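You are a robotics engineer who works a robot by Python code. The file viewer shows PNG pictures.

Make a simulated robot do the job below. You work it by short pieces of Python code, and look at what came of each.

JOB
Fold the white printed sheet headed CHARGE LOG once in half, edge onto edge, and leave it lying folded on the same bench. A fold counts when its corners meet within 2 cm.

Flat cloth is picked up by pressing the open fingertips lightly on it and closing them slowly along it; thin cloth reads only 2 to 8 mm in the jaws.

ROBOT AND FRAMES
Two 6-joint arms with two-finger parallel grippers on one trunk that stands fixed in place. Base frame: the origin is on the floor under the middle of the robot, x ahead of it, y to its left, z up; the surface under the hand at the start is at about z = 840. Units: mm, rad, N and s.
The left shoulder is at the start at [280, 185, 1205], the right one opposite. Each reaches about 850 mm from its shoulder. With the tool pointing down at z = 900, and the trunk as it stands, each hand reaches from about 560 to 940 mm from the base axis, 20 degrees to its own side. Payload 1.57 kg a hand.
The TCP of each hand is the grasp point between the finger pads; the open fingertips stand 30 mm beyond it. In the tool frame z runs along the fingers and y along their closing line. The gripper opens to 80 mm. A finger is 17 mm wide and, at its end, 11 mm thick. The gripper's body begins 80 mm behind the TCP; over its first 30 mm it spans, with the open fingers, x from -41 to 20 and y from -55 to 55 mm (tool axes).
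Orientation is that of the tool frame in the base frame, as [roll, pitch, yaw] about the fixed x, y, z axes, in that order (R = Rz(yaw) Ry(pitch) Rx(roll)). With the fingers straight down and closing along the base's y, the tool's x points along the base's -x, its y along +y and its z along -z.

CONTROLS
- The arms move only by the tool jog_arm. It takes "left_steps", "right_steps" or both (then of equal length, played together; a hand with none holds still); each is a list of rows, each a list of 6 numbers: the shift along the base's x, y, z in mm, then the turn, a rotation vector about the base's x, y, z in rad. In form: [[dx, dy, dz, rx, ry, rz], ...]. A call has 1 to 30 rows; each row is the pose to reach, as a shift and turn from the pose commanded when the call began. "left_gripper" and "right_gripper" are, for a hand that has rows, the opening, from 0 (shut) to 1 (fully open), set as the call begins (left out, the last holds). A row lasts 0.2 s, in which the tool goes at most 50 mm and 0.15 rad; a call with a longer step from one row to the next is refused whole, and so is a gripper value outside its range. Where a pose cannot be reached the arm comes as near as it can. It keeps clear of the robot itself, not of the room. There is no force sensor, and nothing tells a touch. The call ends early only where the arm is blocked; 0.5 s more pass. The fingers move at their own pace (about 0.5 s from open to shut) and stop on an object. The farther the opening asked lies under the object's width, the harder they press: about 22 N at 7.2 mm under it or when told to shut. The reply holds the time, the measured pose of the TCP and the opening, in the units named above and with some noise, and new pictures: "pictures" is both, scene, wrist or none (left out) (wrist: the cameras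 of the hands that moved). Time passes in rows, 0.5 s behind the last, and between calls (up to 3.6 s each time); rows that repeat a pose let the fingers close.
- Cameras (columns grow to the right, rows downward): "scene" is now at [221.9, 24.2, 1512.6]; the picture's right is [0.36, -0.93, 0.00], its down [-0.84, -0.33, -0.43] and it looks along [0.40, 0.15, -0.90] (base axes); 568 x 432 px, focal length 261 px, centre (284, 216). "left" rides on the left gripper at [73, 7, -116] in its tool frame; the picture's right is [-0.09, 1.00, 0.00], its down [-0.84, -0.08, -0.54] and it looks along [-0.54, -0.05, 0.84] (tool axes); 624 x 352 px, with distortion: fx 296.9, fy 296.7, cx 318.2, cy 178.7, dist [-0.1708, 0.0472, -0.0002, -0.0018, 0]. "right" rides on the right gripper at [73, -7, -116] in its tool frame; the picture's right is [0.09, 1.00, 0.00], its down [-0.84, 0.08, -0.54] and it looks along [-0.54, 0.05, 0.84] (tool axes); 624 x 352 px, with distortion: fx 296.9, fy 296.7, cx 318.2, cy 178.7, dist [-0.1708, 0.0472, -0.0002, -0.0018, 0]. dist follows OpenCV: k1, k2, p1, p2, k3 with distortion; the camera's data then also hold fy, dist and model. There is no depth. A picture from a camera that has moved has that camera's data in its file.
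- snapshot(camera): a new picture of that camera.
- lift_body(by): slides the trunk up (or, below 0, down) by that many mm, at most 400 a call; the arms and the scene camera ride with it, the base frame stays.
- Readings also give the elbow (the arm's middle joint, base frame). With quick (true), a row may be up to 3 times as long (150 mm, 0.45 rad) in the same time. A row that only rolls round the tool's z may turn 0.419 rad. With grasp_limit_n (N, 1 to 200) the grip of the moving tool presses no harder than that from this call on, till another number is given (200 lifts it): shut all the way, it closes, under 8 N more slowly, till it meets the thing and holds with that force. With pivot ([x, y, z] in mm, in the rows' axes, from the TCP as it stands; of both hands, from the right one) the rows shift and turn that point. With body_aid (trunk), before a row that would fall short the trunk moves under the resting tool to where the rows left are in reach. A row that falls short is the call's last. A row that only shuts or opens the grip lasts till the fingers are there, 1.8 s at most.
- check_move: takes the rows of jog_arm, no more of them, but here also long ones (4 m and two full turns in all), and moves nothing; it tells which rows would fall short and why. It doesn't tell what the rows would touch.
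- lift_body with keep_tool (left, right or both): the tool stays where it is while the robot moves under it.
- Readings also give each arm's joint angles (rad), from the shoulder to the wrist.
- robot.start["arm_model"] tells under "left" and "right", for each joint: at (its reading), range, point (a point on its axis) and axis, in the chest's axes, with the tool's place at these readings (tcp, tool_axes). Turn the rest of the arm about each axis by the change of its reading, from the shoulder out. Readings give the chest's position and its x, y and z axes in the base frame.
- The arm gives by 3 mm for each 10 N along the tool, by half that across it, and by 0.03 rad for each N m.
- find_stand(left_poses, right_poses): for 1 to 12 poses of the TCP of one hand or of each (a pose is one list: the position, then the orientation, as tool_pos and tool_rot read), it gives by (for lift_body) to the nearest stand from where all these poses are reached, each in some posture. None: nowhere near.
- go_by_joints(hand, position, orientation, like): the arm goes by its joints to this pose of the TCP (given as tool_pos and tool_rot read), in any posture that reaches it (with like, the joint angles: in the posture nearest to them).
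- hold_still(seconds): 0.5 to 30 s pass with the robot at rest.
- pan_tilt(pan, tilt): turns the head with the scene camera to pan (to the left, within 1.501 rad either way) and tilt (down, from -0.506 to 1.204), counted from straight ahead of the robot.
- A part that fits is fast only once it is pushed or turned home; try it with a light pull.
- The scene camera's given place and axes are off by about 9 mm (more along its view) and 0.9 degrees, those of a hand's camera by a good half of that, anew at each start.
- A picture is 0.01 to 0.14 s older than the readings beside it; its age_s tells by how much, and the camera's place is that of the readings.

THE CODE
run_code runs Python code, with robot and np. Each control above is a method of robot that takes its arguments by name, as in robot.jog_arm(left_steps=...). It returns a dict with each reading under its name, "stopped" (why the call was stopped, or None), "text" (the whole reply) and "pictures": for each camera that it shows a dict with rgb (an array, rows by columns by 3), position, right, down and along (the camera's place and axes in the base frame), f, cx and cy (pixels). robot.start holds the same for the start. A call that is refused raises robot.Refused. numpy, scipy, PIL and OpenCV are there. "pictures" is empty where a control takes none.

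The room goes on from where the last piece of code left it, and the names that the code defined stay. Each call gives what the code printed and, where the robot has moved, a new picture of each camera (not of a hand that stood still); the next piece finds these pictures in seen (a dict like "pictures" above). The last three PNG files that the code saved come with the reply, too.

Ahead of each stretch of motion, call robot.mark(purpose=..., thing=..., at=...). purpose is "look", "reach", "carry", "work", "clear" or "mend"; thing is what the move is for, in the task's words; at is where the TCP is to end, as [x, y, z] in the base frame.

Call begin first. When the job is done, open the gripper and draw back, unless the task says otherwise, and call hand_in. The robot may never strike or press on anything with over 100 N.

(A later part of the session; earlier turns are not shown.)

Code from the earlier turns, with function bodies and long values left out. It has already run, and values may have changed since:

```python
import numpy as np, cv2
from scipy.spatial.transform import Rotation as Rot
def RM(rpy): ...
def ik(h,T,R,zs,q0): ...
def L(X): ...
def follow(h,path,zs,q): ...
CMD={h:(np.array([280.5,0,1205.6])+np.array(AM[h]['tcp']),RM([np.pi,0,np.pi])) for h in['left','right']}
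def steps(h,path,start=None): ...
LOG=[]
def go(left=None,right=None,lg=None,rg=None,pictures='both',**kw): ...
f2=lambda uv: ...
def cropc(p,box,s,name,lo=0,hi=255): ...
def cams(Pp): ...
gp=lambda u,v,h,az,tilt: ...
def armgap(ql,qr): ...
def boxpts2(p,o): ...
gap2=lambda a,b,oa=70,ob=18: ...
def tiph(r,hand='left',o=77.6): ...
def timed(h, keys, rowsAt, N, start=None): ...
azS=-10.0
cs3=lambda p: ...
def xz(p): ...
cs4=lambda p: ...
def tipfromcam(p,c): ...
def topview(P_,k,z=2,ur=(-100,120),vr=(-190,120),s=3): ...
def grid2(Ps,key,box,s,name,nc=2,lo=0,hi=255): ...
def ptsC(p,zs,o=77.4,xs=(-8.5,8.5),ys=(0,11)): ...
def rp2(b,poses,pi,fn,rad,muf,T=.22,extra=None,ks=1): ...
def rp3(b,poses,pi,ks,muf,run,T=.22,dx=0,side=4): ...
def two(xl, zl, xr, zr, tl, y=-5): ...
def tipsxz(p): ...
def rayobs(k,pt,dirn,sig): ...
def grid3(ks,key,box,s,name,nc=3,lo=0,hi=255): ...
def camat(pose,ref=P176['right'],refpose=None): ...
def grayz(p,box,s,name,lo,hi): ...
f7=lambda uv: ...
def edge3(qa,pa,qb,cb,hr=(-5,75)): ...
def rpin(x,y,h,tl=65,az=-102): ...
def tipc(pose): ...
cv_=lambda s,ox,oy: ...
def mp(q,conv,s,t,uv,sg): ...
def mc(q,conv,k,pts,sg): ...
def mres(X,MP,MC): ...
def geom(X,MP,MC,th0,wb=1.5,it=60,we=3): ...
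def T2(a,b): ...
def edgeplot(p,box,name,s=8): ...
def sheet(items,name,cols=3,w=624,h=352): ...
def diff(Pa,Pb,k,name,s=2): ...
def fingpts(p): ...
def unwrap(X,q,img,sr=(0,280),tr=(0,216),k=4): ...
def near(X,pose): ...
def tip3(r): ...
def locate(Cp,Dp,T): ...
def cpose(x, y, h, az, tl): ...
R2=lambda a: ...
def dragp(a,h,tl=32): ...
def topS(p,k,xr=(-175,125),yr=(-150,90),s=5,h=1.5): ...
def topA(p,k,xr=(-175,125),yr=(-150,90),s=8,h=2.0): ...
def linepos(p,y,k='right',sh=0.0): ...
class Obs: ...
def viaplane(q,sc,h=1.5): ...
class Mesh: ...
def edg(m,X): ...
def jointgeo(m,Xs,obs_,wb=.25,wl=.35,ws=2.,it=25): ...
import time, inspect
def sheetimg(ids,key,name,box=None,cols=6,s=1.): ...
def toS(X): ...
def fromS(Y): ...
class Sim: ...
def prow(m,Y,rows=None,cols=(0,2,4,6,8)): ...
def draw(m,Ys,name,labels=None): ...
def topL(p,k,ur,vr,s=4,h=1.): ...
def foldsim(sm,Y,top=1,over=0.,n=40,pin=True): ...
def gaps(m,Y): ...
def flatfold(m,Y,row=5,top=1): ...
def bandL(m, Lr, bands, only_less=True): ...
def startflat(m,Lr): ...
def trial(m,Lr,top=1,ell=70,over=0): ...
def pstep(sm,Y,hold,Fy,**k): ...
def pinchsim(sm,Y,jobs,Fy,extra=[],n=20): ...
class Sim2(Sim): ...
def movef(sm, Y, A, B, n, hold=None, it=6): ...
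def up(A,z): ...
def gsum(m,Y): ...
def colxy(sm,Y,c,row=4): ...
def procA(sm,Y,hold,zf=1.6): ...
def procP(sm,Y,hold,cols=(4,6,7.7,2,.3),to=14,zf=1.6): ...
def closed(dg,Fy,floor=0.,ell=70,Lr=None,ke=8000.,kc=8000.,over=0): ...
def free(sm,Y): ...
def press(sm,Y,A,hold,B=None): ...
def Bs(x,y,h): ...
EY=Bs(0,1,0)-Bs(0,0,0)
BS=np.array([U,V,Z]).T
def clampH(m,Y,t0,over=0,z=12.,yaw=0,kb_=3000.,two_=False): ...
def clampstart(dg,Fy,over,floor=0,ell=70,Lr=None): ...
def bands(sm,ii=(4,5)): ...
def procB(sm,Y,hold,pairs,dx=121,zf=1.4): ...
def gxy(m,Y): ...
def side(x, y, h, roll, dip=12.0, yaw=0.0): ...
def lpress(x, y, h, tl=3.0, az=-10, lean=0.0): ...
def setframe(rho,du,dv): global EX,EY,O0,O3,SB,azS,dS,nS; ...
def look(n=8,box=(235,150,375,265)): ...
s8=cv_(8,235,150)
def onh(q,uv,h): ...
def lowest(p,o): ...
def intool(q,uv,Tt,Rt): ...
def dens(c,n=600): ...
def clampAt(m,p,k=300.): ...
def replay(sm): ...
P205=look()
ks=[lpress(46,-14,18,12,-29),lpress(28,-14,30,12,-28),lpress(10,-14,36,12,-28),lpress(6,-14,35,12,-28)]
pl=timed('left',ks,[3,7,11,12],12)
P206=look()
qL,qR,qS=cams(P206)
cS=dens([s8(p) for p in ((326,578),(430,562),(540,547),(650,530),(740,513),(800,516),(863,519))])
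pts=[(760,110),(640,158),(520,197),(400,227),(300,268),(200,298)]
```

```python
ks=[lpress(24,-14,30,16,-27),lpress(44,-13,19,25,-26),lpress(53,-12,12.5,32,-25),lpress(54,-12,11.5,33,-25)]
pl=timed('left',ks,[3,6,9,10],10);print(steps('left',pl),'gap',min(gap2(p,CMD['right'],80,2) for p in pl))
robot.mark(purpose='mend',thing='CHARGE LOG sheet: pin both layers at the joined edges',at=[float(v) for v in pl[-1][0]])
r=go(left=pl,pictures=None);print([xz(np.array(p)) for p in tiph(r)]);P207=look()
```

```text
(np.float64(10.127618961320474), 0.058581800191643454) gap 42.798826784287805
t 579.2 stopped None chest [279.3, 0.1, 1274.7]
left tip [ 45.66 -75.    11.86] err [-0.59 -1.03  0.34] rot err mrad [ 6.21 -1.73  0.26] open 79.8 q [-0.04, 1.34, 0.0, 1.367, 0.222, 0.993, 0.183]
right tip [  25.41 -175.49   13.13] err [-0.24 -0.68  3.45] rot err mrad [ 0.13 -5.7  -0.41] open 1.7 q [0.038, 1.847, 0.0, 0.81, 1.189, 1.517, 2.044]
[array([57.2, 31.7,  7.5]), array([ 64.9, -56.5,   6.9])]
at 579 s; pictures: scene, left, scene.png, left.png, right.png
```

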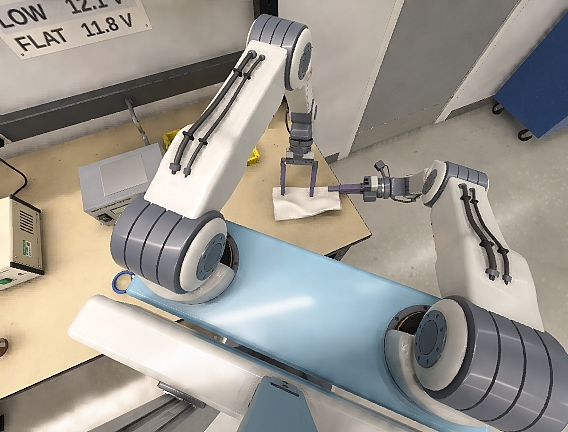

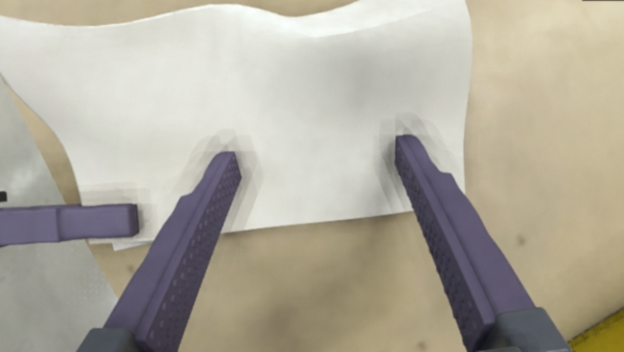

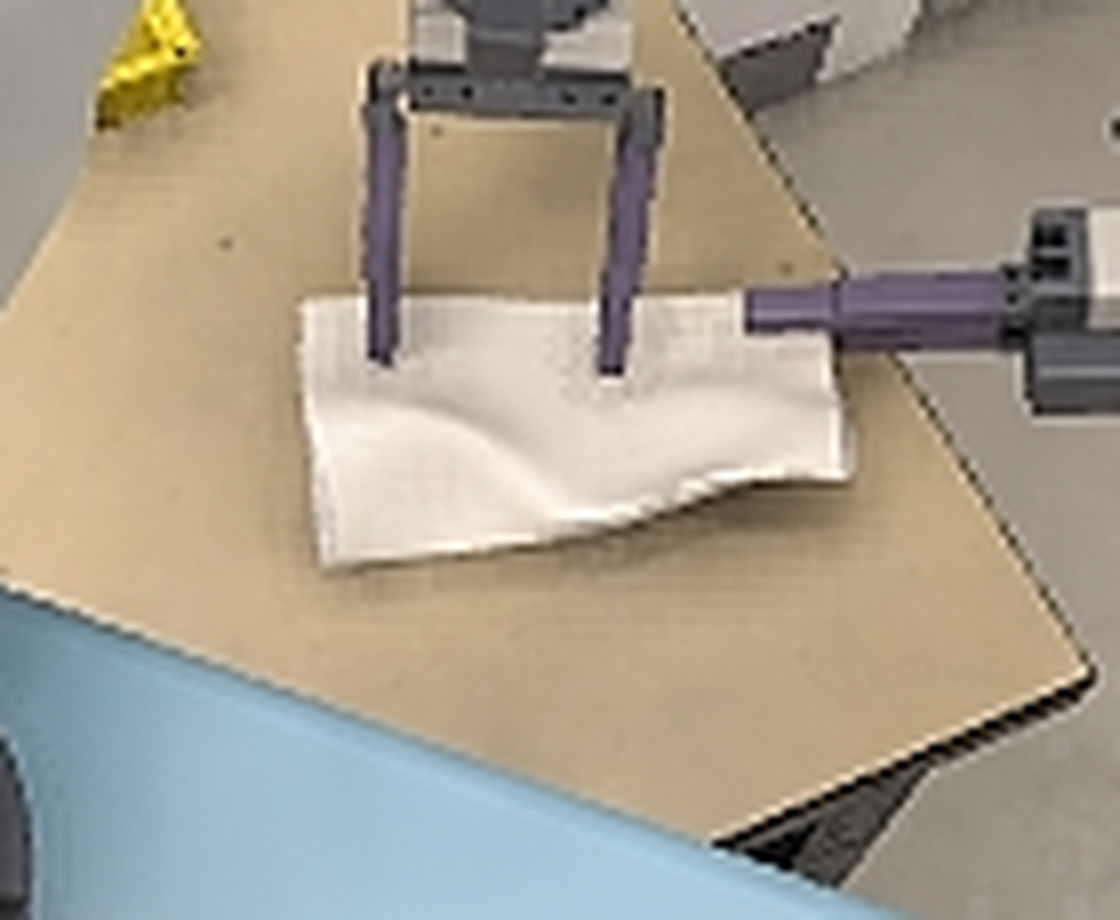

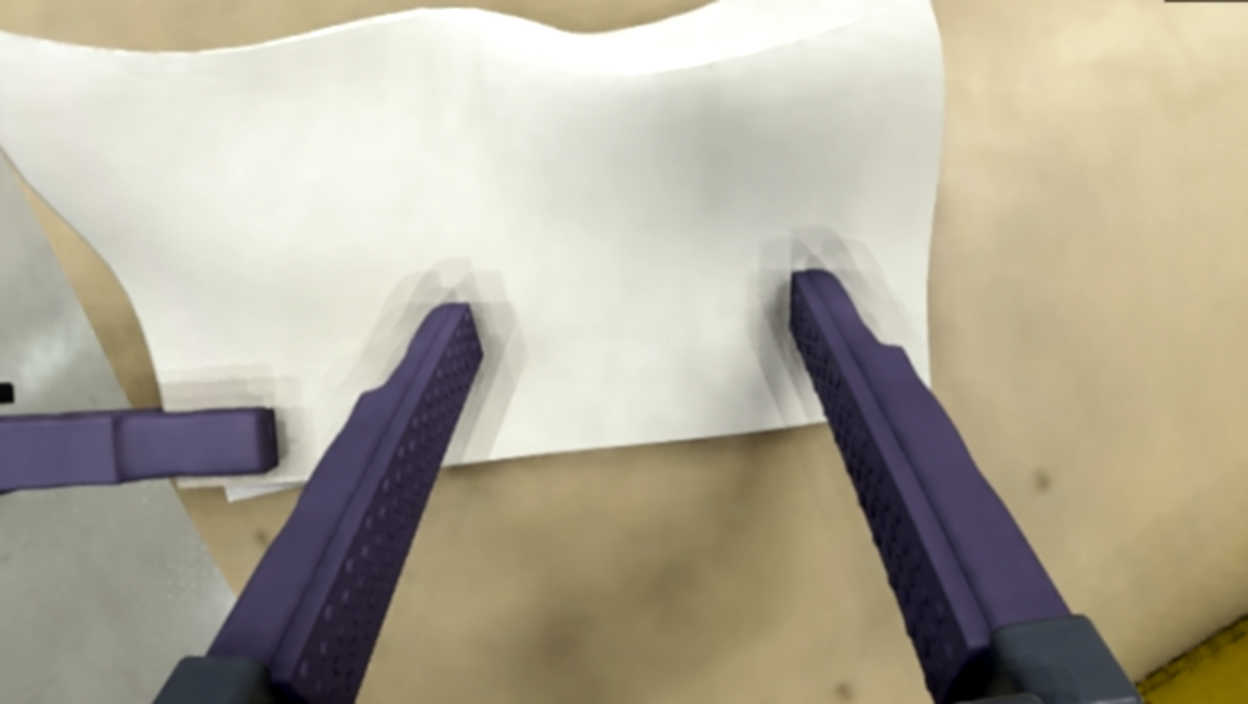

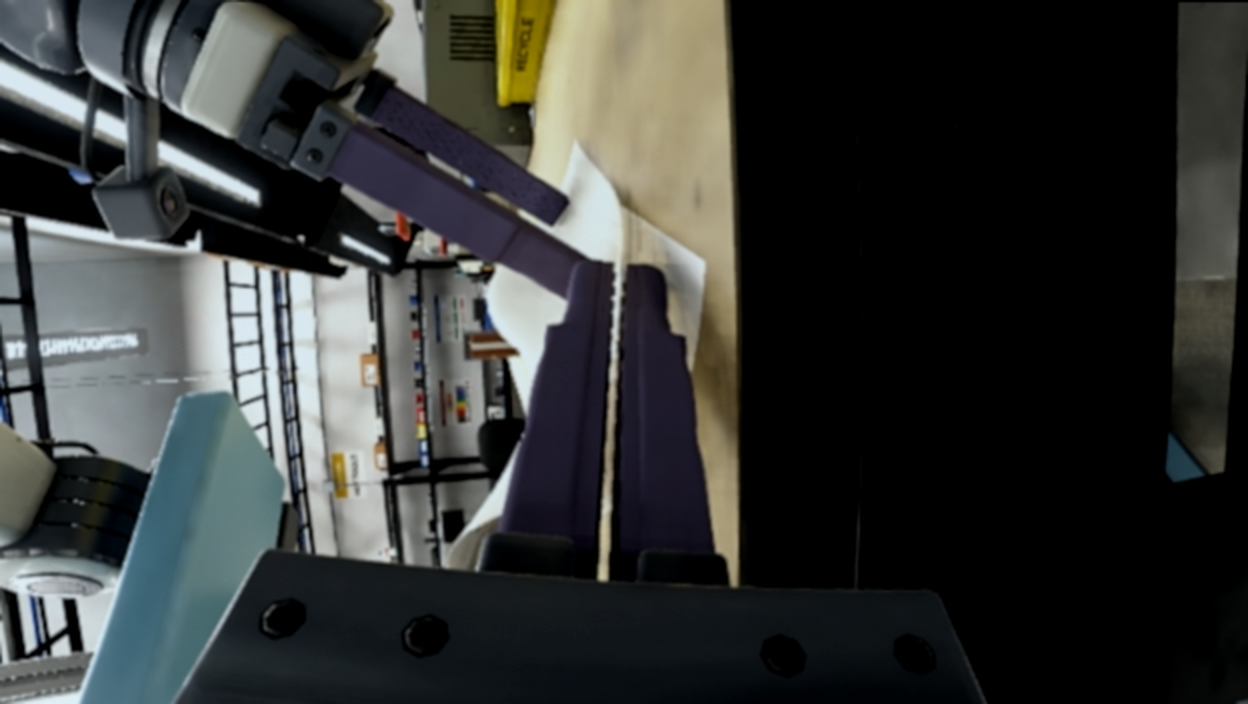

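```python
qL,qR,qS=cams(P207)
print('D',T2((qS,s8((303,298))),(qR,f2((577,140)))))
print('B',T2((qL,f2((228,501))),(qR,f2((706,261)))),'C',intool(qL,f2((177,487)),np.array(r['right_tool_pos']),RM(r['right_tool_rot'])))
print('bottom edge',[onh(qR,f2(p),1.5) for p in ((706,261),(665,232),(626,206))],[onh(qL,f2(p),1.5) for p in ((228,501),(298,487))])
cR=dens([f2(p) for p in ((577,140),(600,170),(616,195),(622,230),(621,260))]);pts=[(445,465),(520,457),(620,447),(720,436),(826,423)]
for p,o in zip(pts,edge3(qL,[f2(p) for p in pts],qR,cR)): print('top edge',p,o)
print('nose L',[onh(qS,s8((326,567)),h) for h in (5,15)],'nose R',[onh(qS,s8((850,478)),h) for h in (30,45,60)],[T2((qS,s8(p)),(qR,f2((447,556)))) for p in ((850,478),(855,430))])
cropc(P207['scene'],(260,175,350,230),13,'b.png',140,255)
```

```text
D ([77.4, 70.1, 0.7], 0.6)
B ([109.9, -139.7, 1.5], 0.9) C [14.2 -0.  -2. ]
bottom edge [array([ 109.1, -140. ,    1.5]), array([ 101.6, -107.5,    1.5]), array([ 90.1, -59.6,   1.5])] [array([ 110.7, -139.2,    1.5]), array([ 104.9, -113.8,    1.5])]
top edge (445, 465) [[95.5, -64.6, 6.5]]
top edge (520, 457) [[93.0, -43.7, 5.2]]
top edge (620, 447) [[90.0, -16.5, 4.5]]
top edge (720, 436) [[87.0, 10.3, 4.0]]
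top edge (826, 423) [[83.6, 39.1, 3.5]]
nose L [array([-43.2,  42.1,   5. ]), array([-47.6,  41.3,  15. ])] nose R [array([  11.2, -153.3,   30. ]), array([   3.3, -150.6,   45. ]), array([  -4.6, -147.8,   60. ])] [([-2.8, -139.9, 67.8], 8.6), ([13.7, -145.3, 67.1], 3.0)]
at 579 s; pictures: b.png
```

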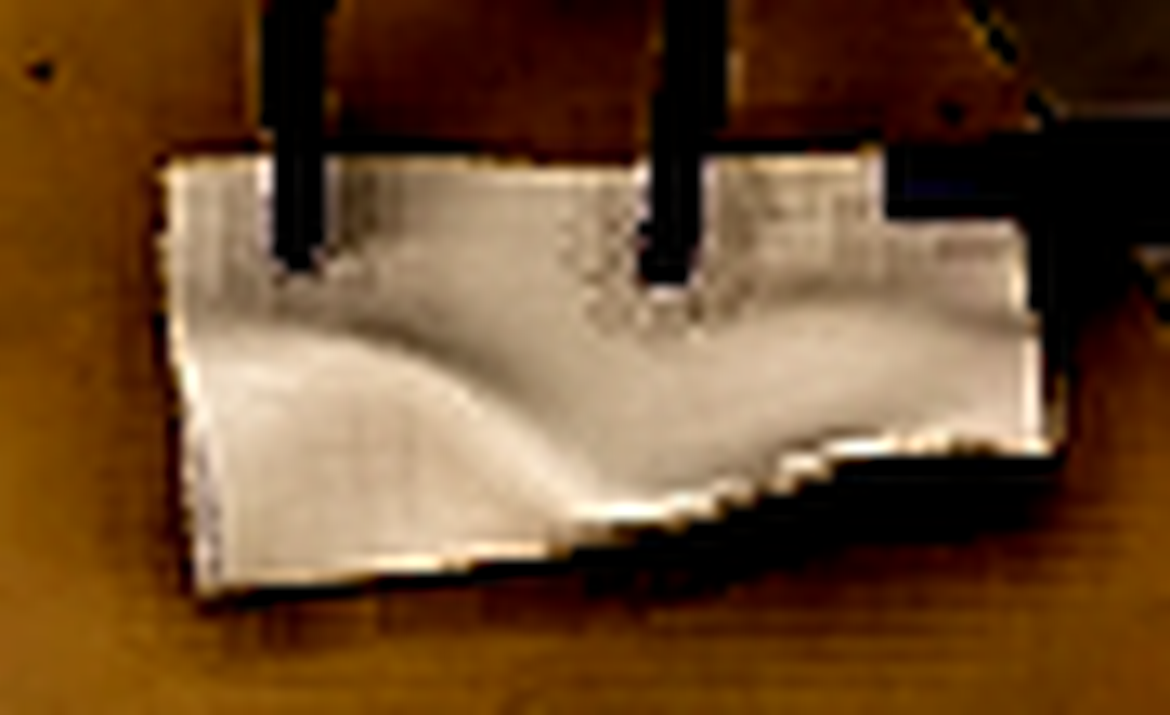

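```python
pl=timed('left',[lpress(49,-12,10.5,33,-21),lpress(42,-12.5,10,33,-16)],[3,7],7)
pr=timed('right',[side(86.5,-109.5,10.4,91,13,-6),side(86.5,-109.5,10.4,91,13,-11)],[3,7],7)
print([np.round(q,2).tolist() for q,e in follow('right',pr,1274.7,np.array(LOG[-1]['right_joint angles']))[-1:]],min(gap2(a,b,80,2) for a,b in zip(pl,pr)))
X_=np.array([L(x) for x in boxpts2(pr[-1],1.7)]);print(X_[X_[:,2]<-3][:,1].max())
robot.mark(purpose='mend',thing='CHARGE LOG sheet: bring edge onto edge',at=[float(v) for v in pl[-1][0]])
r=go(left=pl,right=pr,pictures=None);print([xz(np.array(p)) for p in tiph(r)]);P208=look()
```

```text
[[0.01, 2.09, 0.0, 0.23, 1.11, 1.72, 2.33]] 43.29589792587769
-271.96400866646655
t 581.2 stopped None chest [279.3, 0.1, 1274.7]
left tip [ 36.81 -67.31  10.68] err [1.12 1.14 0.74] rot err mrad [ 3.43 -5.1  -0.72] open 79.8 q [-0.002, 1.307, 0.0, 1.475, 0.314, 0.906, 0.211]
right tip [  26.19 -176.49   12.81] err [ 0.48 -1.63  2.45] rot err mrad [-2.86 -4.3  -2.97] open 1.7 q [0.012, 2.03, 0.0, 0.349, 1.101, 1.688, 2.265]
[array([38.7, 33.9,  6.3]), array([ 60.1, -52. ,   5.9])]
at 581 s; pictures: scene, right, left, scene.png, left.png, right.png
```

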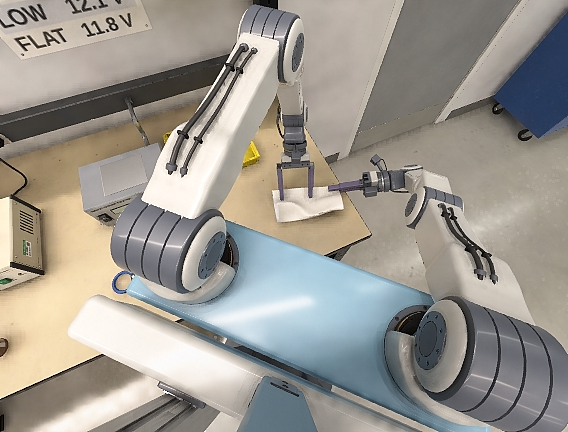

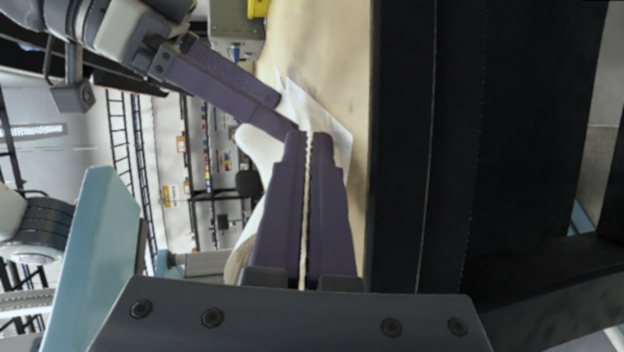

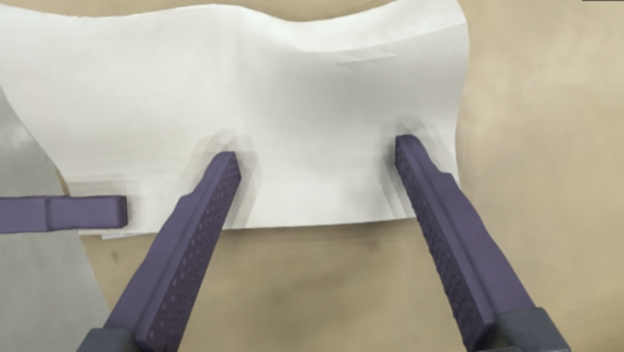

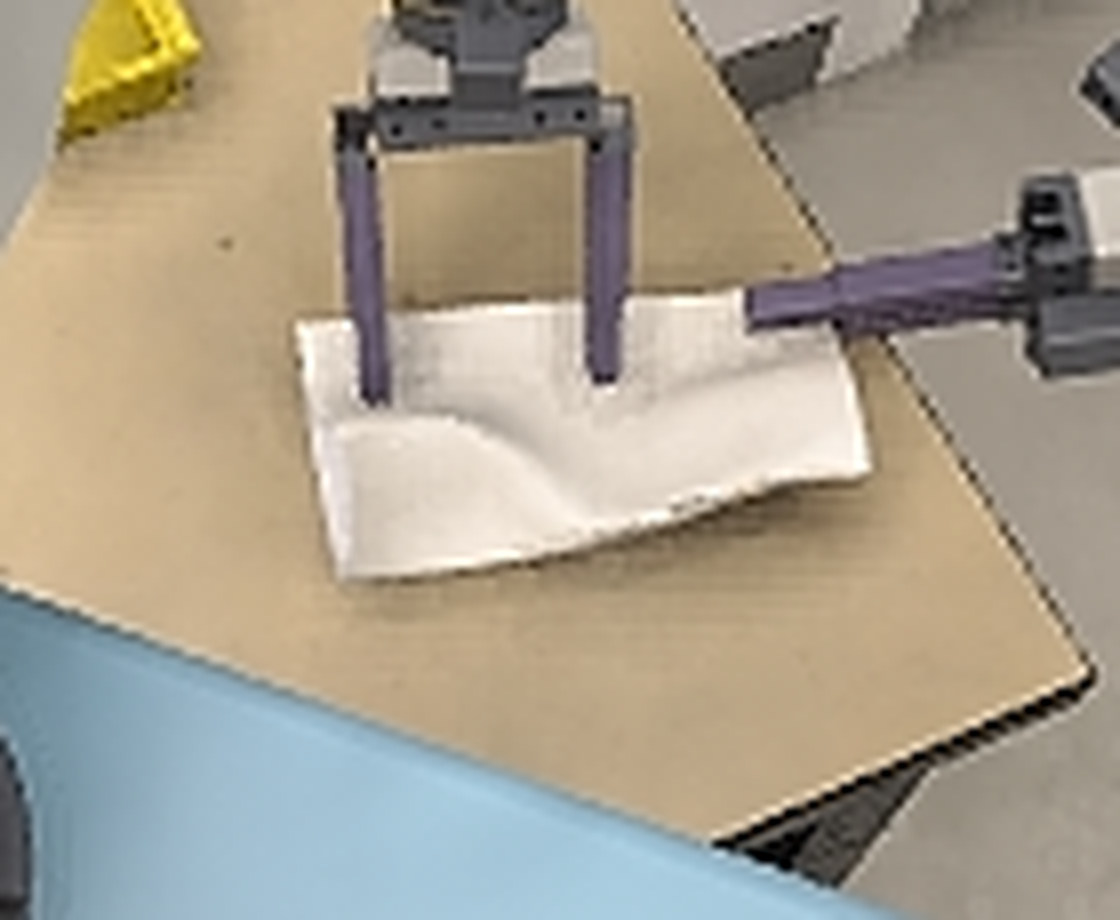

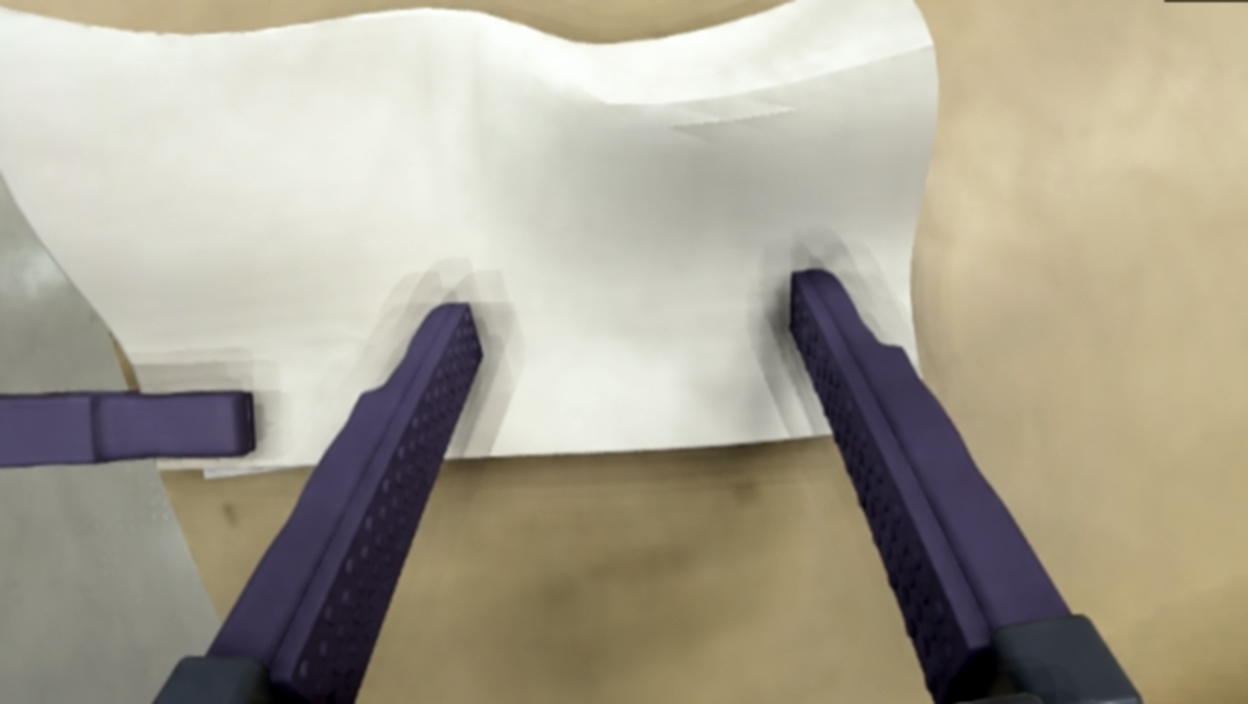

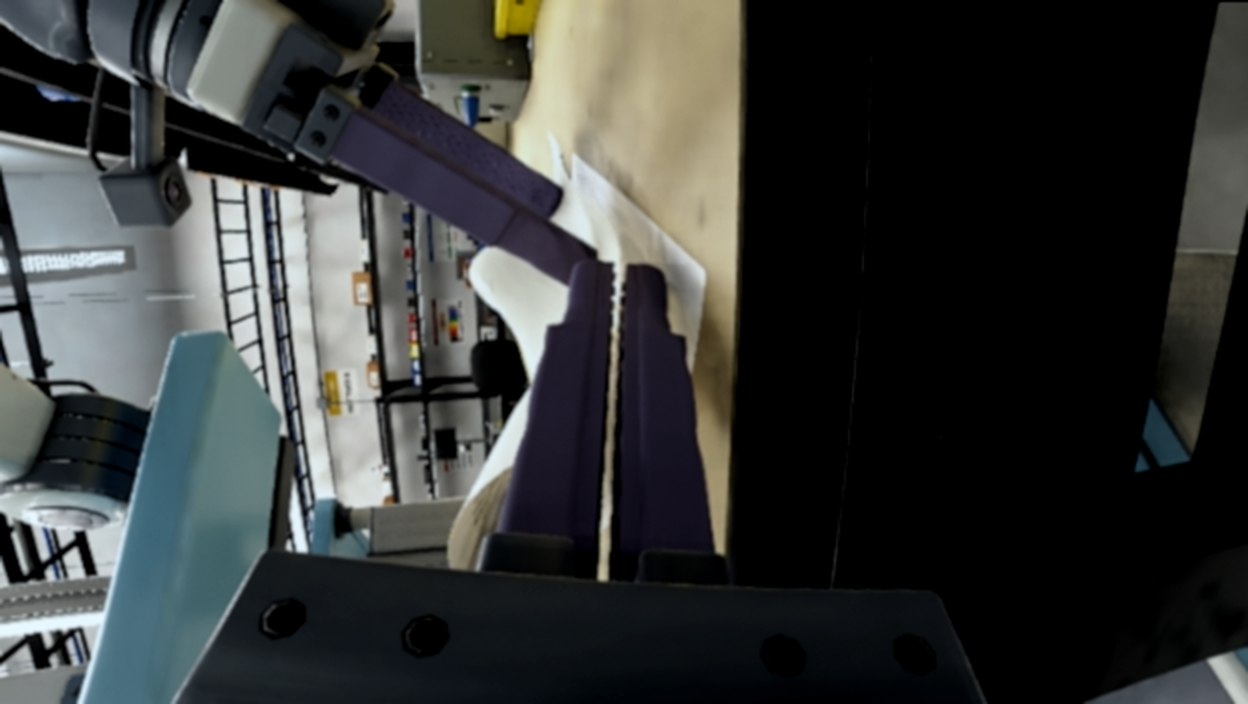

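```python
qL,qR,qS=cams(P208)
print('D',T2((qS,s8((296,323))),(qR,f2((549,133)))))
Bp=T2((qL,f2((206,478))),(qR,f2((706,270))));print('B',Bp,'C',xz(L(np.array(r['right_tool_pos'])+RM(r['right_tool_rot'])@[14,0,-2])))
print('A',[(onh(qR,f2((573,153)),h),round(np.linalg.norm(onh(qR,f2((573,153)),h)-Bp[0]))) for h in (0,1,2,3)])
print('bottom edge',[onh(qR,f2(p),1.5) for p in ((706,270),(660,229),(610,183))],[onh(qL,f2(p),1.5) for p in ((206,478),(280,469))])
print('top edge',[[onh(qL,f2(p),h) for h in (3,8)] for p in ((445,459),(620,452),(830,435))])
cropc(P208['right'],(215,50,365,215),7,'a.png',60,240);cropc(P208['scene'],(260,175,350,230),13,'b.png',140,255)
```

```text
D ([55.3, 68.9, 16.8], 1.2)
B ([111.4, -136.3, 2.1], 1.6) C [ 107.4 -138.7   19.9]
A [(array([35.8, 83.8,  0. ]), 233), (array([38.7, 77.5,  1. ]), 226), (array([41.7, 71.1,  2. ]), 219), (array([44.6, 64.7,  3. ]), 212)]
bottom edge [array([ 108.8, -135.4,    1.5]), array([ 96.5, -97.8,   1.5]), array([ 74.1, -26.8,   1.5])] [array([ 112.9, -135.8,    1.5]), array([ 104.5, -109.4,    1.5])]
top edge [[array([ 91. , -56.9,   3. ]), array([ 89.8, -55.1,   8. ])], [array([80.4, -8.7,  3. ]), array([79.6, -8.4,  8. ])], [array([67. , 46.8,  3. ]), array([66.5, 45.4,  8. ])]]
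at 581 s; pictures: a.png, b.png
```

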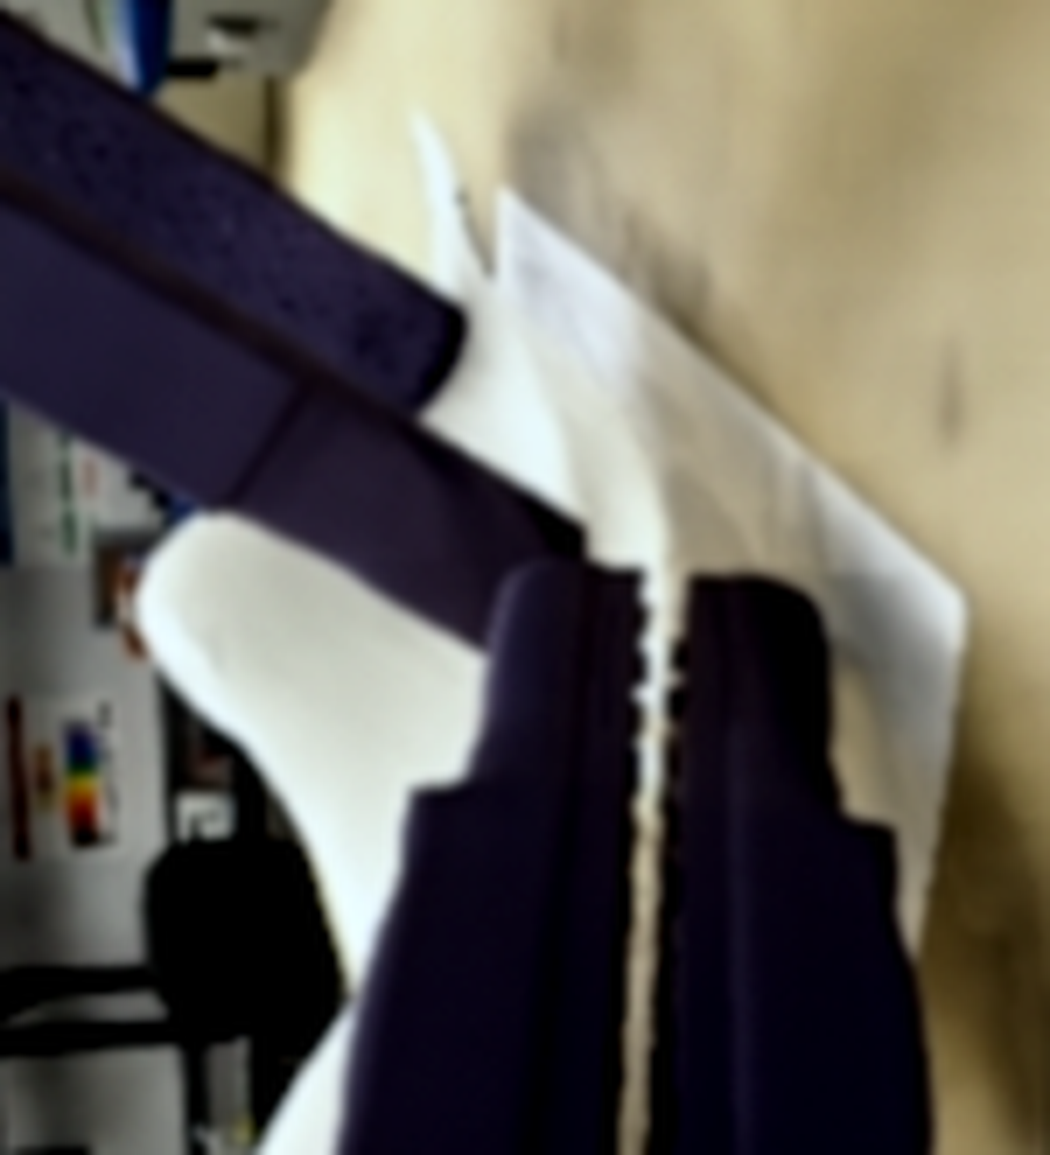

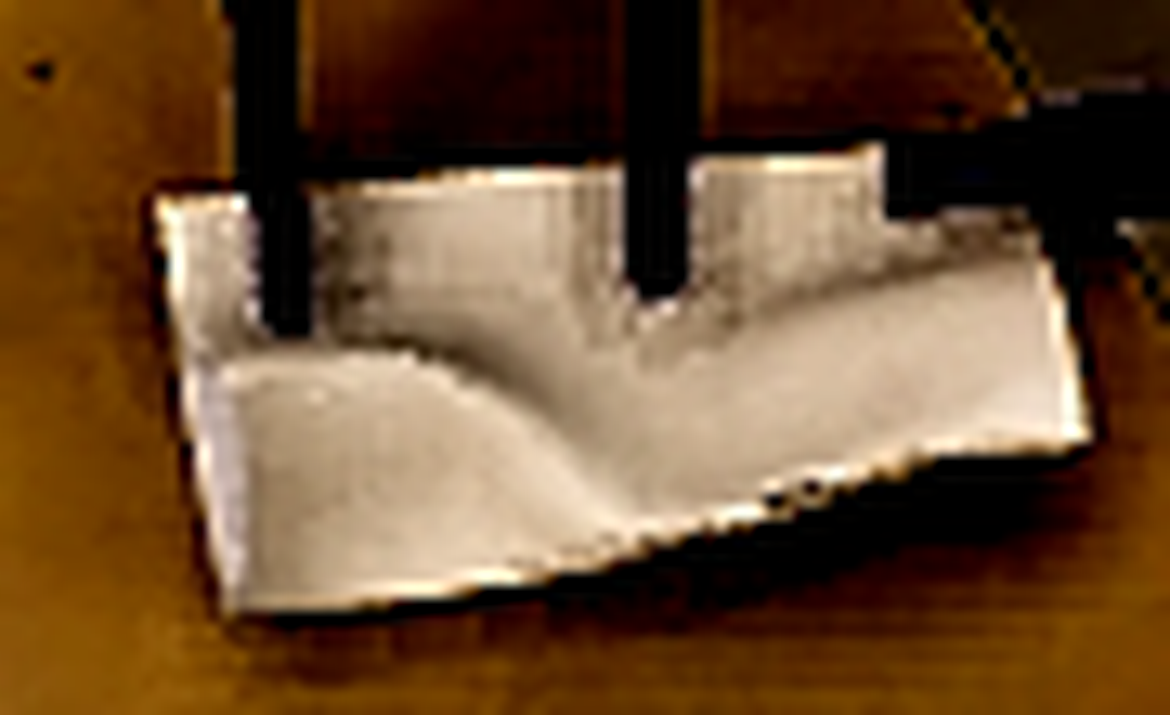

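```python
def ltwo(pR,zR,zL,az,tl,o=77.6):
    # left hand; pR: sheet xy of the right fingertip's lowest edge; heights of the right and left tips
    R=gp(0,0,0,az,tl)[1];e=BS@np.array([np.cos(np.radians(az)),np.sin(np.radians(az)),0]);R=Rot.from_rotvec(e*np.arcsin((zL-zR)/(o+11))).as_matrix()@R
    cs_=[min([R@np.array([x,sg*(o/2+5.5),30]) for x in(-8.5,8.5)],key=lambda a:a[2]) for sg in (1,-1)];c=min(cs_,key=lambda a:a@EY)
    return (Bs(pR[0],pR[1],zR)-c,R)
def tipsS(r,hand='left',o=77.6): return [xz(np.array(p)).tolist() for p in tiph(r,hand,o)]
def cmdtips(p,o=77.6): return tipsS({'left_tool_pos':p[0],'left_tool_rot':Rot.from_matrix(p[1]).as_euler('xyz')},'left',o)
print(cmdtips(CMD['left']),cmdtips(ltwo((59,-52.5),0,1.8,-16,33)))
pl=timed('left',[ltwo((59,-52.5),2.6,4.2,-16,33),ltwo((59,-52.5),0,1.8,-16,33)],[2,4],4)
robot.mark(purpose='mend',thing='CHARGE LOG sheet: bring edge onto edge',at=[float(v) for v in pl[-1][0]])
r=go(left=pl,pictures=None);print(tipsS(r))
pl=timed('left',[ltwo((59,-52.5),0,1.8,-16,33),ltwo((59,-52.5),0,1.8,-9,33)],[2,8],8);pr=timed('right',[side(86.5,-109.5,12.8,91,13,-11)],[1],8)
r=go(left=pl,right=pr,rg=.09,pictures=None);print(tipsS(r));P209=look()
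```

```text
[[38.2, 32.2, 5.4], [59.6, -53.8, 5.4]] [[37.6, 33.5, 1.8], [59.0, -52.5, 0.0]]
t 582.3 stopped None chest [278.9, 0.1, 1275.0]
left tip [ 34.98 -66.61   8.95] err [-0.5   0.55  3.32] rot err mrad [ 1.13  6.09 -3.53] open 80.2 q [-0.007, 1.323, 0.0, 1.45, 0.304, 0.929, 0.23]
right tip [  26.47 -176.66   12.87] err [ 0.62 -1.77  2.45] rot err mrad [-1.98 -7.79 -7.  ] open 1.7 q [0.014, 2.033, 0.0, 0.347, 1.105, 1.686, 2.265]
[[36.8, 33.7, 5.2], [58.0, -52.3, 3.4]]
t 584.4 stopped None chest [279.2, 0.1, 1274.7]
left tip [ 31.01 -66.48   4.82] err [ 0.79  0.38 -0.68] rot err mrad [ 1.71 -2.09 -1.34] open 80.1 q [0.017, 1.307, 0.0, 1.513, 0.379, 0.864, 0.257]
right tip [  26.41 -176.14   14.66] err [ 0.75 -1.34  1.75] rot err mrad [ 2.19 -5.01 -1.05] open 6.1 q [0.012, 2.023, 0.0, 0.36, 1.101, 1.689, 2.265]
[[27.8, 31.0, 1.2], [59.5, -51.7, -0.8]]
at 584 s; pictures: scene, right, left, scene.png, left.png, right.png
```

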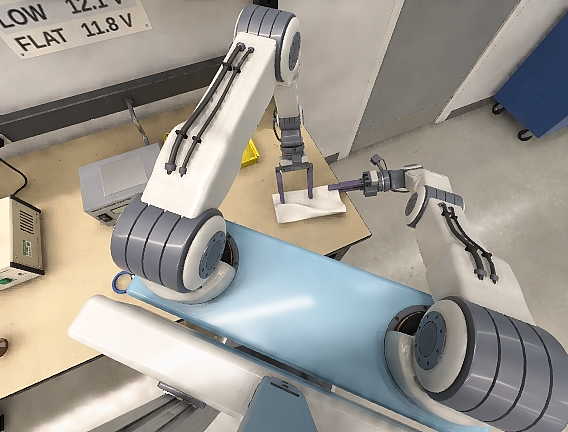

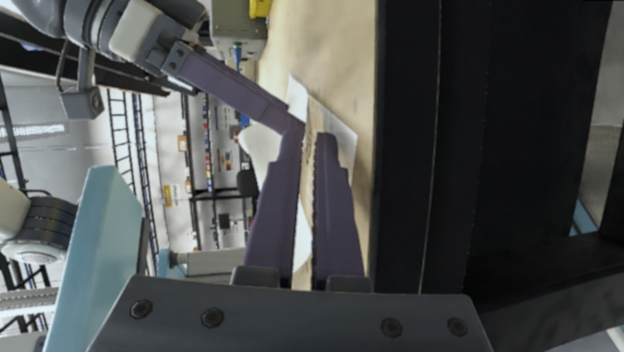

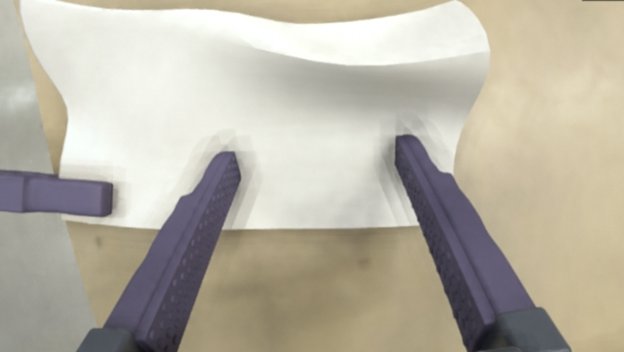

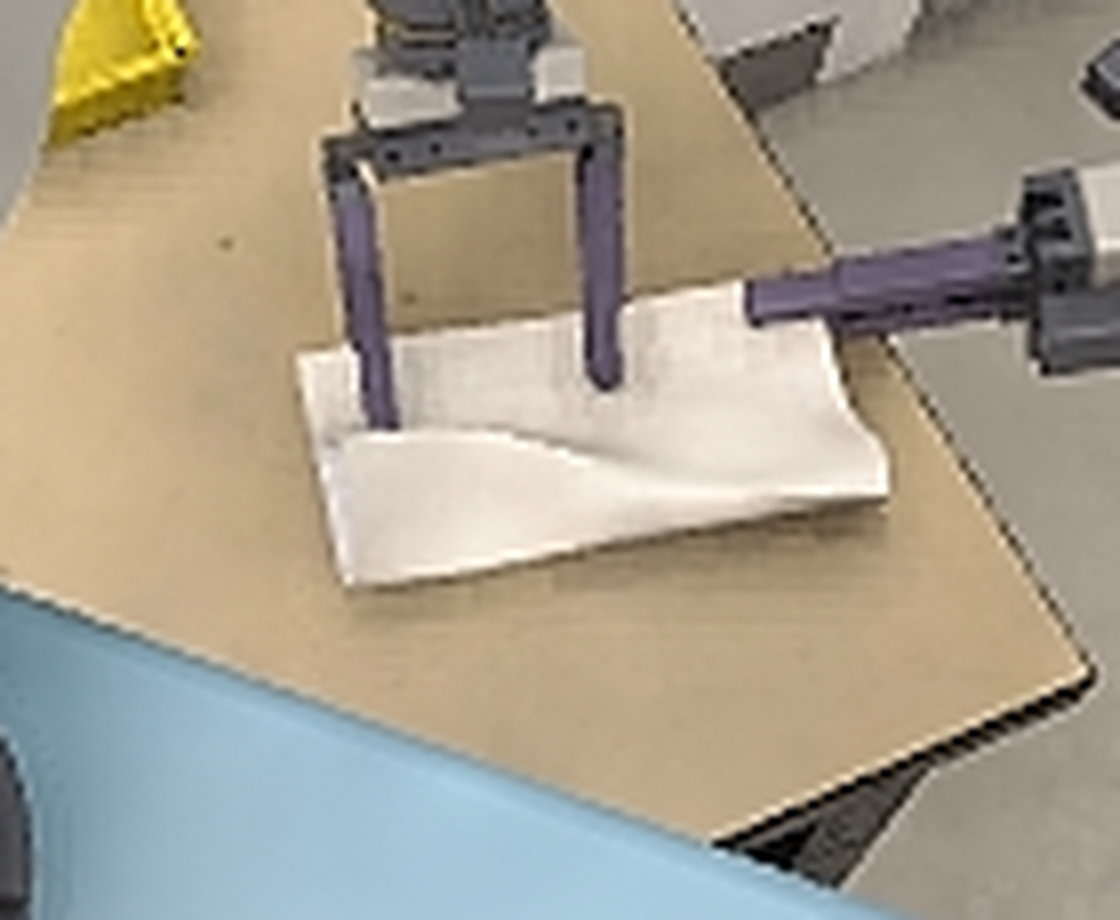

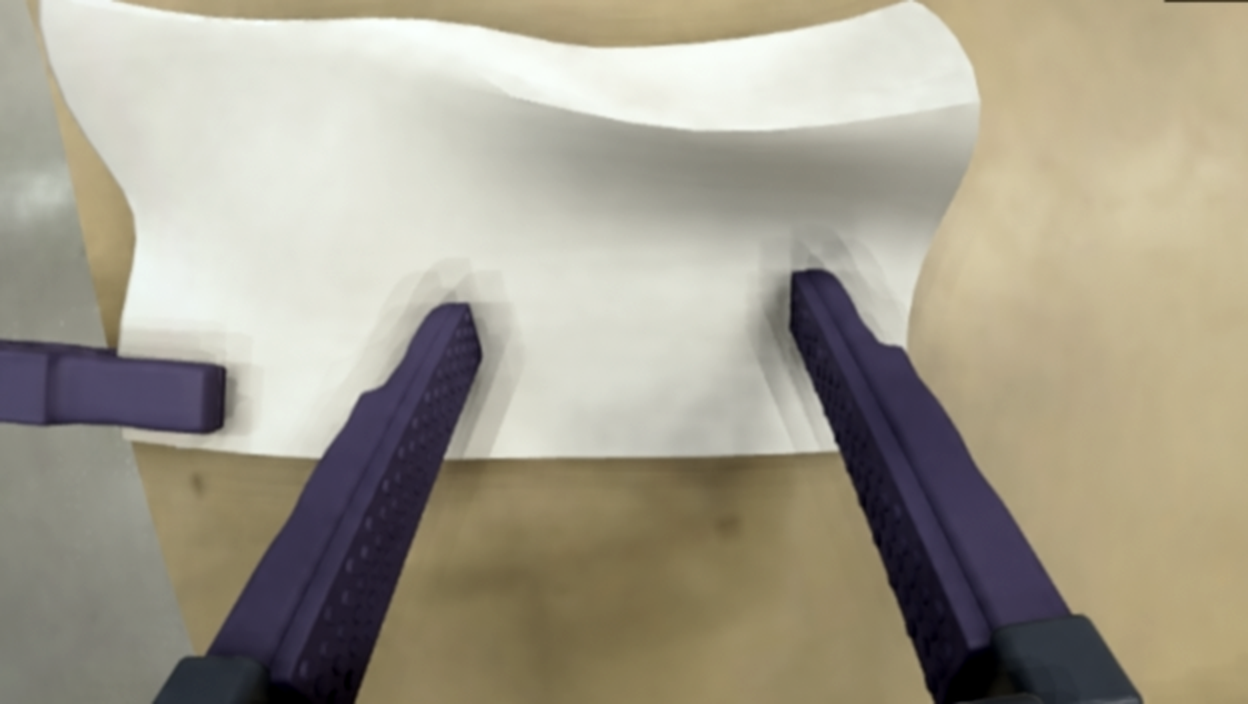

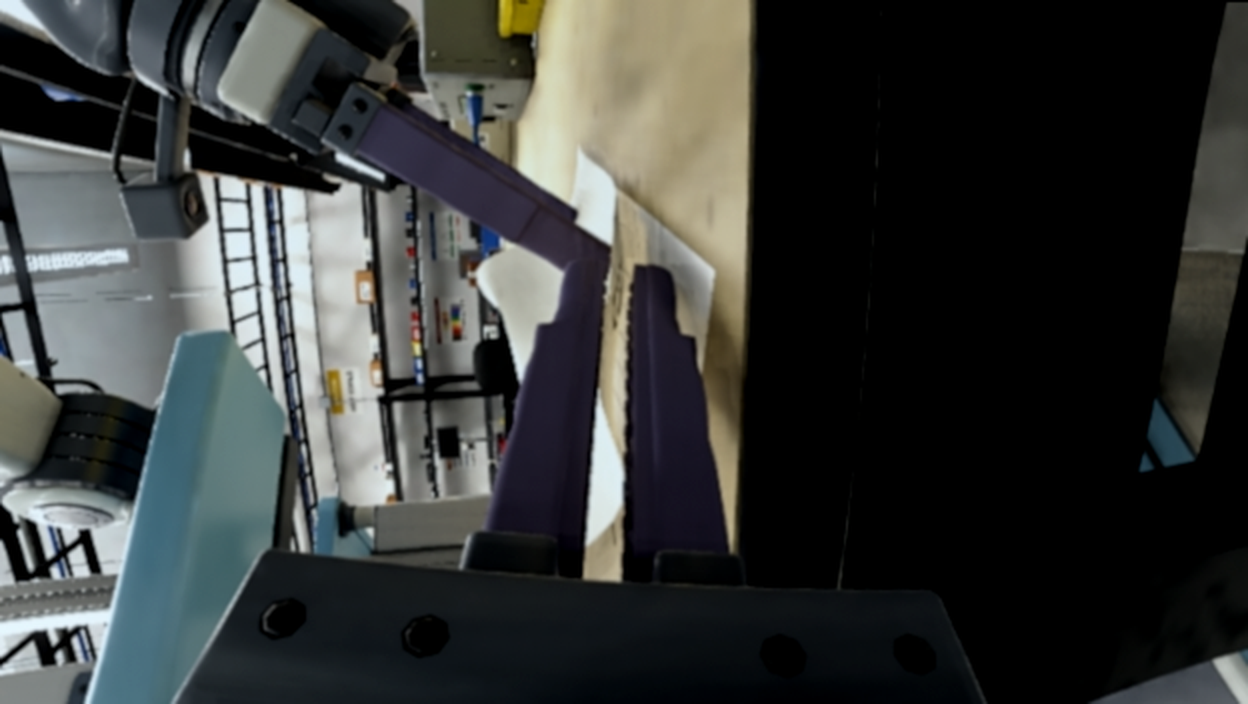

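```python
qL,qR,qS=cams(P209)
print('D',T2((qS,s8((296,357))),(qR,f2((581,146)))))
Bp=onh(qR,f2((715,270)),1.5);print('B',Bp,'C',intool(qL,f2((124,439)),np.array(r['right_tool_pos']),RM(r['right_tool_rot'])),[onh(qL,f2((124,439)),h) for h in (20,24)])
print('bottom edge',[onh(qR,f2(p),1.5) for p in ((715,270),(670,231),(620,189))])
print('top edge',[[onh(qL,f2(p),h) for h in (3,)] for p in ((318,458),(445,459),(620,457),(838,451))])
o=[]
for n,rr in enumerate(LOG):
    if rr['left_opening']>30:
        t=np.array(tiph(rr,'left',rr['left_opening']-2.4));R=RM(rr['left_tool_rot'])
        if t[:,2].min()<4: o.append('%d:%.1f,%.1f@%.0f'%(n,t[0,2],t[1,2],np.degrees(np.arccos(-R[2,2]))))
print(' '.join(o))
```

```text
D ([49.0, 68.5, 0.8], 0.9)
B [ 111.6 -137.5    1.5] C [14.5 -0.  -1.3] [array([ 108.5, -138.9,   20. ]), array([ 106.8, -135. ,   24. ])]
bottom edge [array([ 111.6, -137.5,    1.5]), array([ 100.2, -102.8,    1.5]), array([ 78.5, -37.9,   1.5])]
top edge [[array([100.5, -88.7,   3. ])], [array([ 89.2, -52.2,   3. ])], [array([74.9, -6.6,  3. ])], [array([57.7, 48.8,  3. ])]]
1:0.0,0.0@42 2:0.5,0.4@42 3:0.2,0.2@42 4:0.2,0.2@42 5:0.2,0.2@42 6:0.5,0.5@42 7:0.9,0.8@43 8:0.9,0.8@43 23:4.0,4.0@40 28:3.3,3.4@40 29:-0.0,-0.3@40 30:-0.0,-0.3@40 31:-0.1,-0.3@41 32:-0.0,-0.2@41 33:-0.2,-0.2@41 34:-0.2,-0.2@41 35:-0.3,-0.2@40 36:1.2,1.3@40 37:0.4,0.5@40 38:0.4,0.5@40 43:2.8,2.9@40 49:3.7,3.8@40 50:1.9,2.1@40 53:3.9,3.9@40 54:3.8,3.8@40 55:3.6,3.6@40 57:1.5,1.5@50 58:4.1,4.0@50 75:1.5,1.4@40 87:2.2,1.7@40 88:1.7,1.5@40 89:1.7,1.5@40 90:1.2,0.8@40 91:1.2,0.8@40 104:3.9,3.3@50 111:3.6,2.8@45 112:3.2,2.3@45 114:3.5,3.0@45 115:1.9,1.6@45 116:1.3,0.9@46 117:0.8,0.8@45 118:1.8,1.3@45 119:1.2,1.3@46 176:5.2,3.4@33 177:1.2,-0.8@33
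at 584 s; pictures: none, as the robot has not moved
```

```python
pl=timed('left',[ltwo((59,-52.5),-2,-2,-9,33)],[3],4)
robot.mark(purpose='work',thing='CHARGE LOG sheet: pin both layers at the joined edges',at=[float(v) for v in pl[-1][0]])
r=go(left=pl,pictures=None);print(tipsS(r))
setframe(-1.6,-67.1,.8);print('new frame',azS,tipsS(r),xz(L(np.array(r['right_tool_pos'])+30*RM(r['right_tool_rot'])[:,2])))
rpress=lpress;qr=np.array(r['right_joint angles']);ql=np.array(r['left_joint angles'])
for az,tl in ((azS+180,0),(azS+180,10),(azS,10),(azS,18)):
    o=[]
    for x,y,h in ((20,-86,30),(-15,-86,2),(-15,-30,2),(25,28,10),(-18,28,2)):
        p=rpress(x,y,h,tl,az);best=None
        for q0 in (qr,np.array([-.3,1.2,0,2,1,.4,0]),np.array([-.3,1.2,0,2,2,.4,1.5]),np.array([-.3,1.2,0,2,1,.4,-2.])):
            q,e=ik('right',*p,1274.7,q0)
            if e<1 and q[5]>0: best=q;break
        o.append('none' if best is None else '%.2f %.2f %.2f %.2f g%.0f a%.0f'%(best[3],best[4],best[5],best[6],gap2(CMD['left'],p,80,80),armgap(ql,best)))
    print(round(az),tl,' | '.join(o))
```

```text
t 585.3 stopped None chest [279.0, 0.2, 1274.9]
left tip [ 30.99 -67.53   5.57] err [ 0.86 -0.79  2.91] rot err mrad [ 2.47  1.68 -1.27] open 80.0 q [0.024, 1.309, 0.0, 1.52, 0.398, 0.857, 0.225]
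right tip [  26.34 -176.08   14.66] err [ 0.68 -1.27  1.75] rot err mrad [ 2.19 -5.01 -1.05] open 6.0 q [0.012, 2.023, 0.0, 0.36, 1.101, 1.689, 2.265]
[[28.4, 30.0, 1.0], [60.0, -52.7, 0.8]]
new frame -11.6 [[81.9, 48.2, 1.0], [85.8, -40.3, 0.8]] [  94.  -103.6   14.7]
168 0 none | 2.01 0.12 0.02 3.00 g35 a202 | 1.99 -0.00 0.03 -3.00 g8 a155 | 1.81 -0.00 0.21 -2.87 g7 a110 | 1.96 -0.00 0.06 -2.84 g6 a112
168 10 none | none | none | none | none
-12 10 1.73 -0.01 0.48 -0.01 g7 a165 | 1.83 -0.01 0.33 -0.01 g12 a187 | 1.82 0.06 0.34 0.06 g9 a151 | 1.61 0.09 0.51 0.17 g2 a108 | 1.78 0.13 0.37 0.14 g11 a110
-12 18 1.55 -0.01 0.72 -0.01 g7 a144 | 1.66 -0.01 0.58 -0.01 g9 a163 | 1.65 0.06 0.59 0.06 g7 a139 | 1.42 0.10 0.76 0.14 g2 a99 | 1.62 0.13 0.61 0.13 g6 a112
at 585 s; pictures: scene
```

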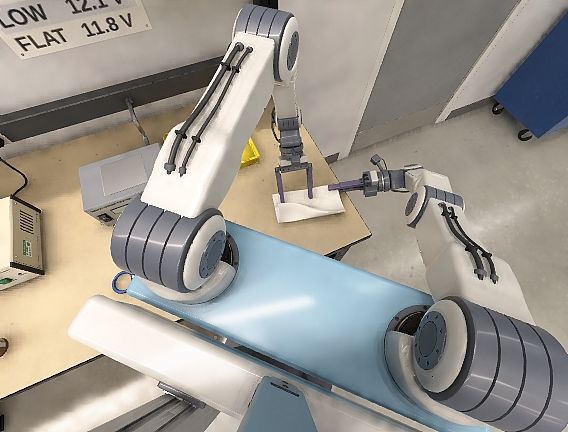

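```python
pR=cmdtips(CMD['left'])[1][:2];print(pR,np.abs(ltwo(pR,-2,-2,-9,33)[0]-CMD['left'][0]).max())
for tlL in (45,50,55):
    pl_=ltwo(pR,-2,-2,-9,tlL);q1,e=ik('left',*pl_,1274.7,ql);print('left',tlL,np.round(q1,2),round(e,1),round(lowest(pl_,80),1))
    for tl in (4,10):
        o=[]
        for x,y,h in ((35,-86,30),(-15,-86,2),(35,-30,10),(-15,-30,2),(45,28,10),(20,28,45),(-18,28,2)):
            p=rpress(x,y,h,tl,azS);q,e=ik('right',*p,1274.7,np.array([-.3,1.2,0,2,0,.4,0]));o.append('%.2f g%.0f a%.0f'%(q[5],gap2(pl_,p,80,80),armgap(q1,q)))
        print('   ',tl,' | '.join(o))
Xl=np.array([L(x) for x in boxpts2(ltwo(pR,-2,-2,-9,52),80)]);print('left hand extent u',Xl[:,0].max(),'lowest beyond u=190',Xl[Xl[:,0]>190,2].min() if (Xl[:,0]>190).any() else None)
```

```text
[84.9, -39.8] 0.01469932002544283
left 45 [0.07 1.46 0.   1.25 0.39 1.17 0.23] 0.0 -3.1
    4 0.34 g17 a198 | 0.15 g64 a210 | 0.33 g13 a155 | 0.16 g61 a164 | 0.39 g1 a111 | 0.36 g29 a113 | 0.19 g64 a119
    10 0.53 g9 a180 | 0.33 g46 a205 | 0.51 g7 a151 | 0.34 g43 a160 | 0.58 g6 a109 | 0.54 g17 a107 | 0.37 g45 a116
left 50 [0.09 1.54 0.   1.11 0.39 1.32 0.24] 0.0 -3.1
    4 0.34 g31 a200 | 0.15 g77 a214 | 0.33 g27 a156 | 0.16 g76 a167 | 0.39 g16 a111 | 0.36 g43 a112 | 0.19 g77 a121
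    10 0.53 g18 a185 | 0.33 g60 a208 | 0.51 g12 a151 | 0.34 g58 a162 | 0.58 g5 a107 | 0.54 g31 a106 | 0.37 g60 a118
left 55 [0.1  1.63 0.   0.95 0.4  1.47 0.26] 0.0 -3.2
    4 0.34 g33 a200 | 0.15 g78 a217 | 0.33 g34 a157 | 0.16 g78 a169 | 0.39 g20 a109 | 0.36 g52 a111 | 0.19 g78 a123
    10 0.53 g31 a187 | 0.33 g75 a210 | 0.51 g26 a148 | 0.34 g72 a163 | 0.58 g14 a103 | 0.54 g45 a103 | 0.37 g75 a118
left hand extent u 201.78669989356715 lowest beyond u=190 80.13040868977168
at 585 s; pictures: none, as the robot has not moved
```

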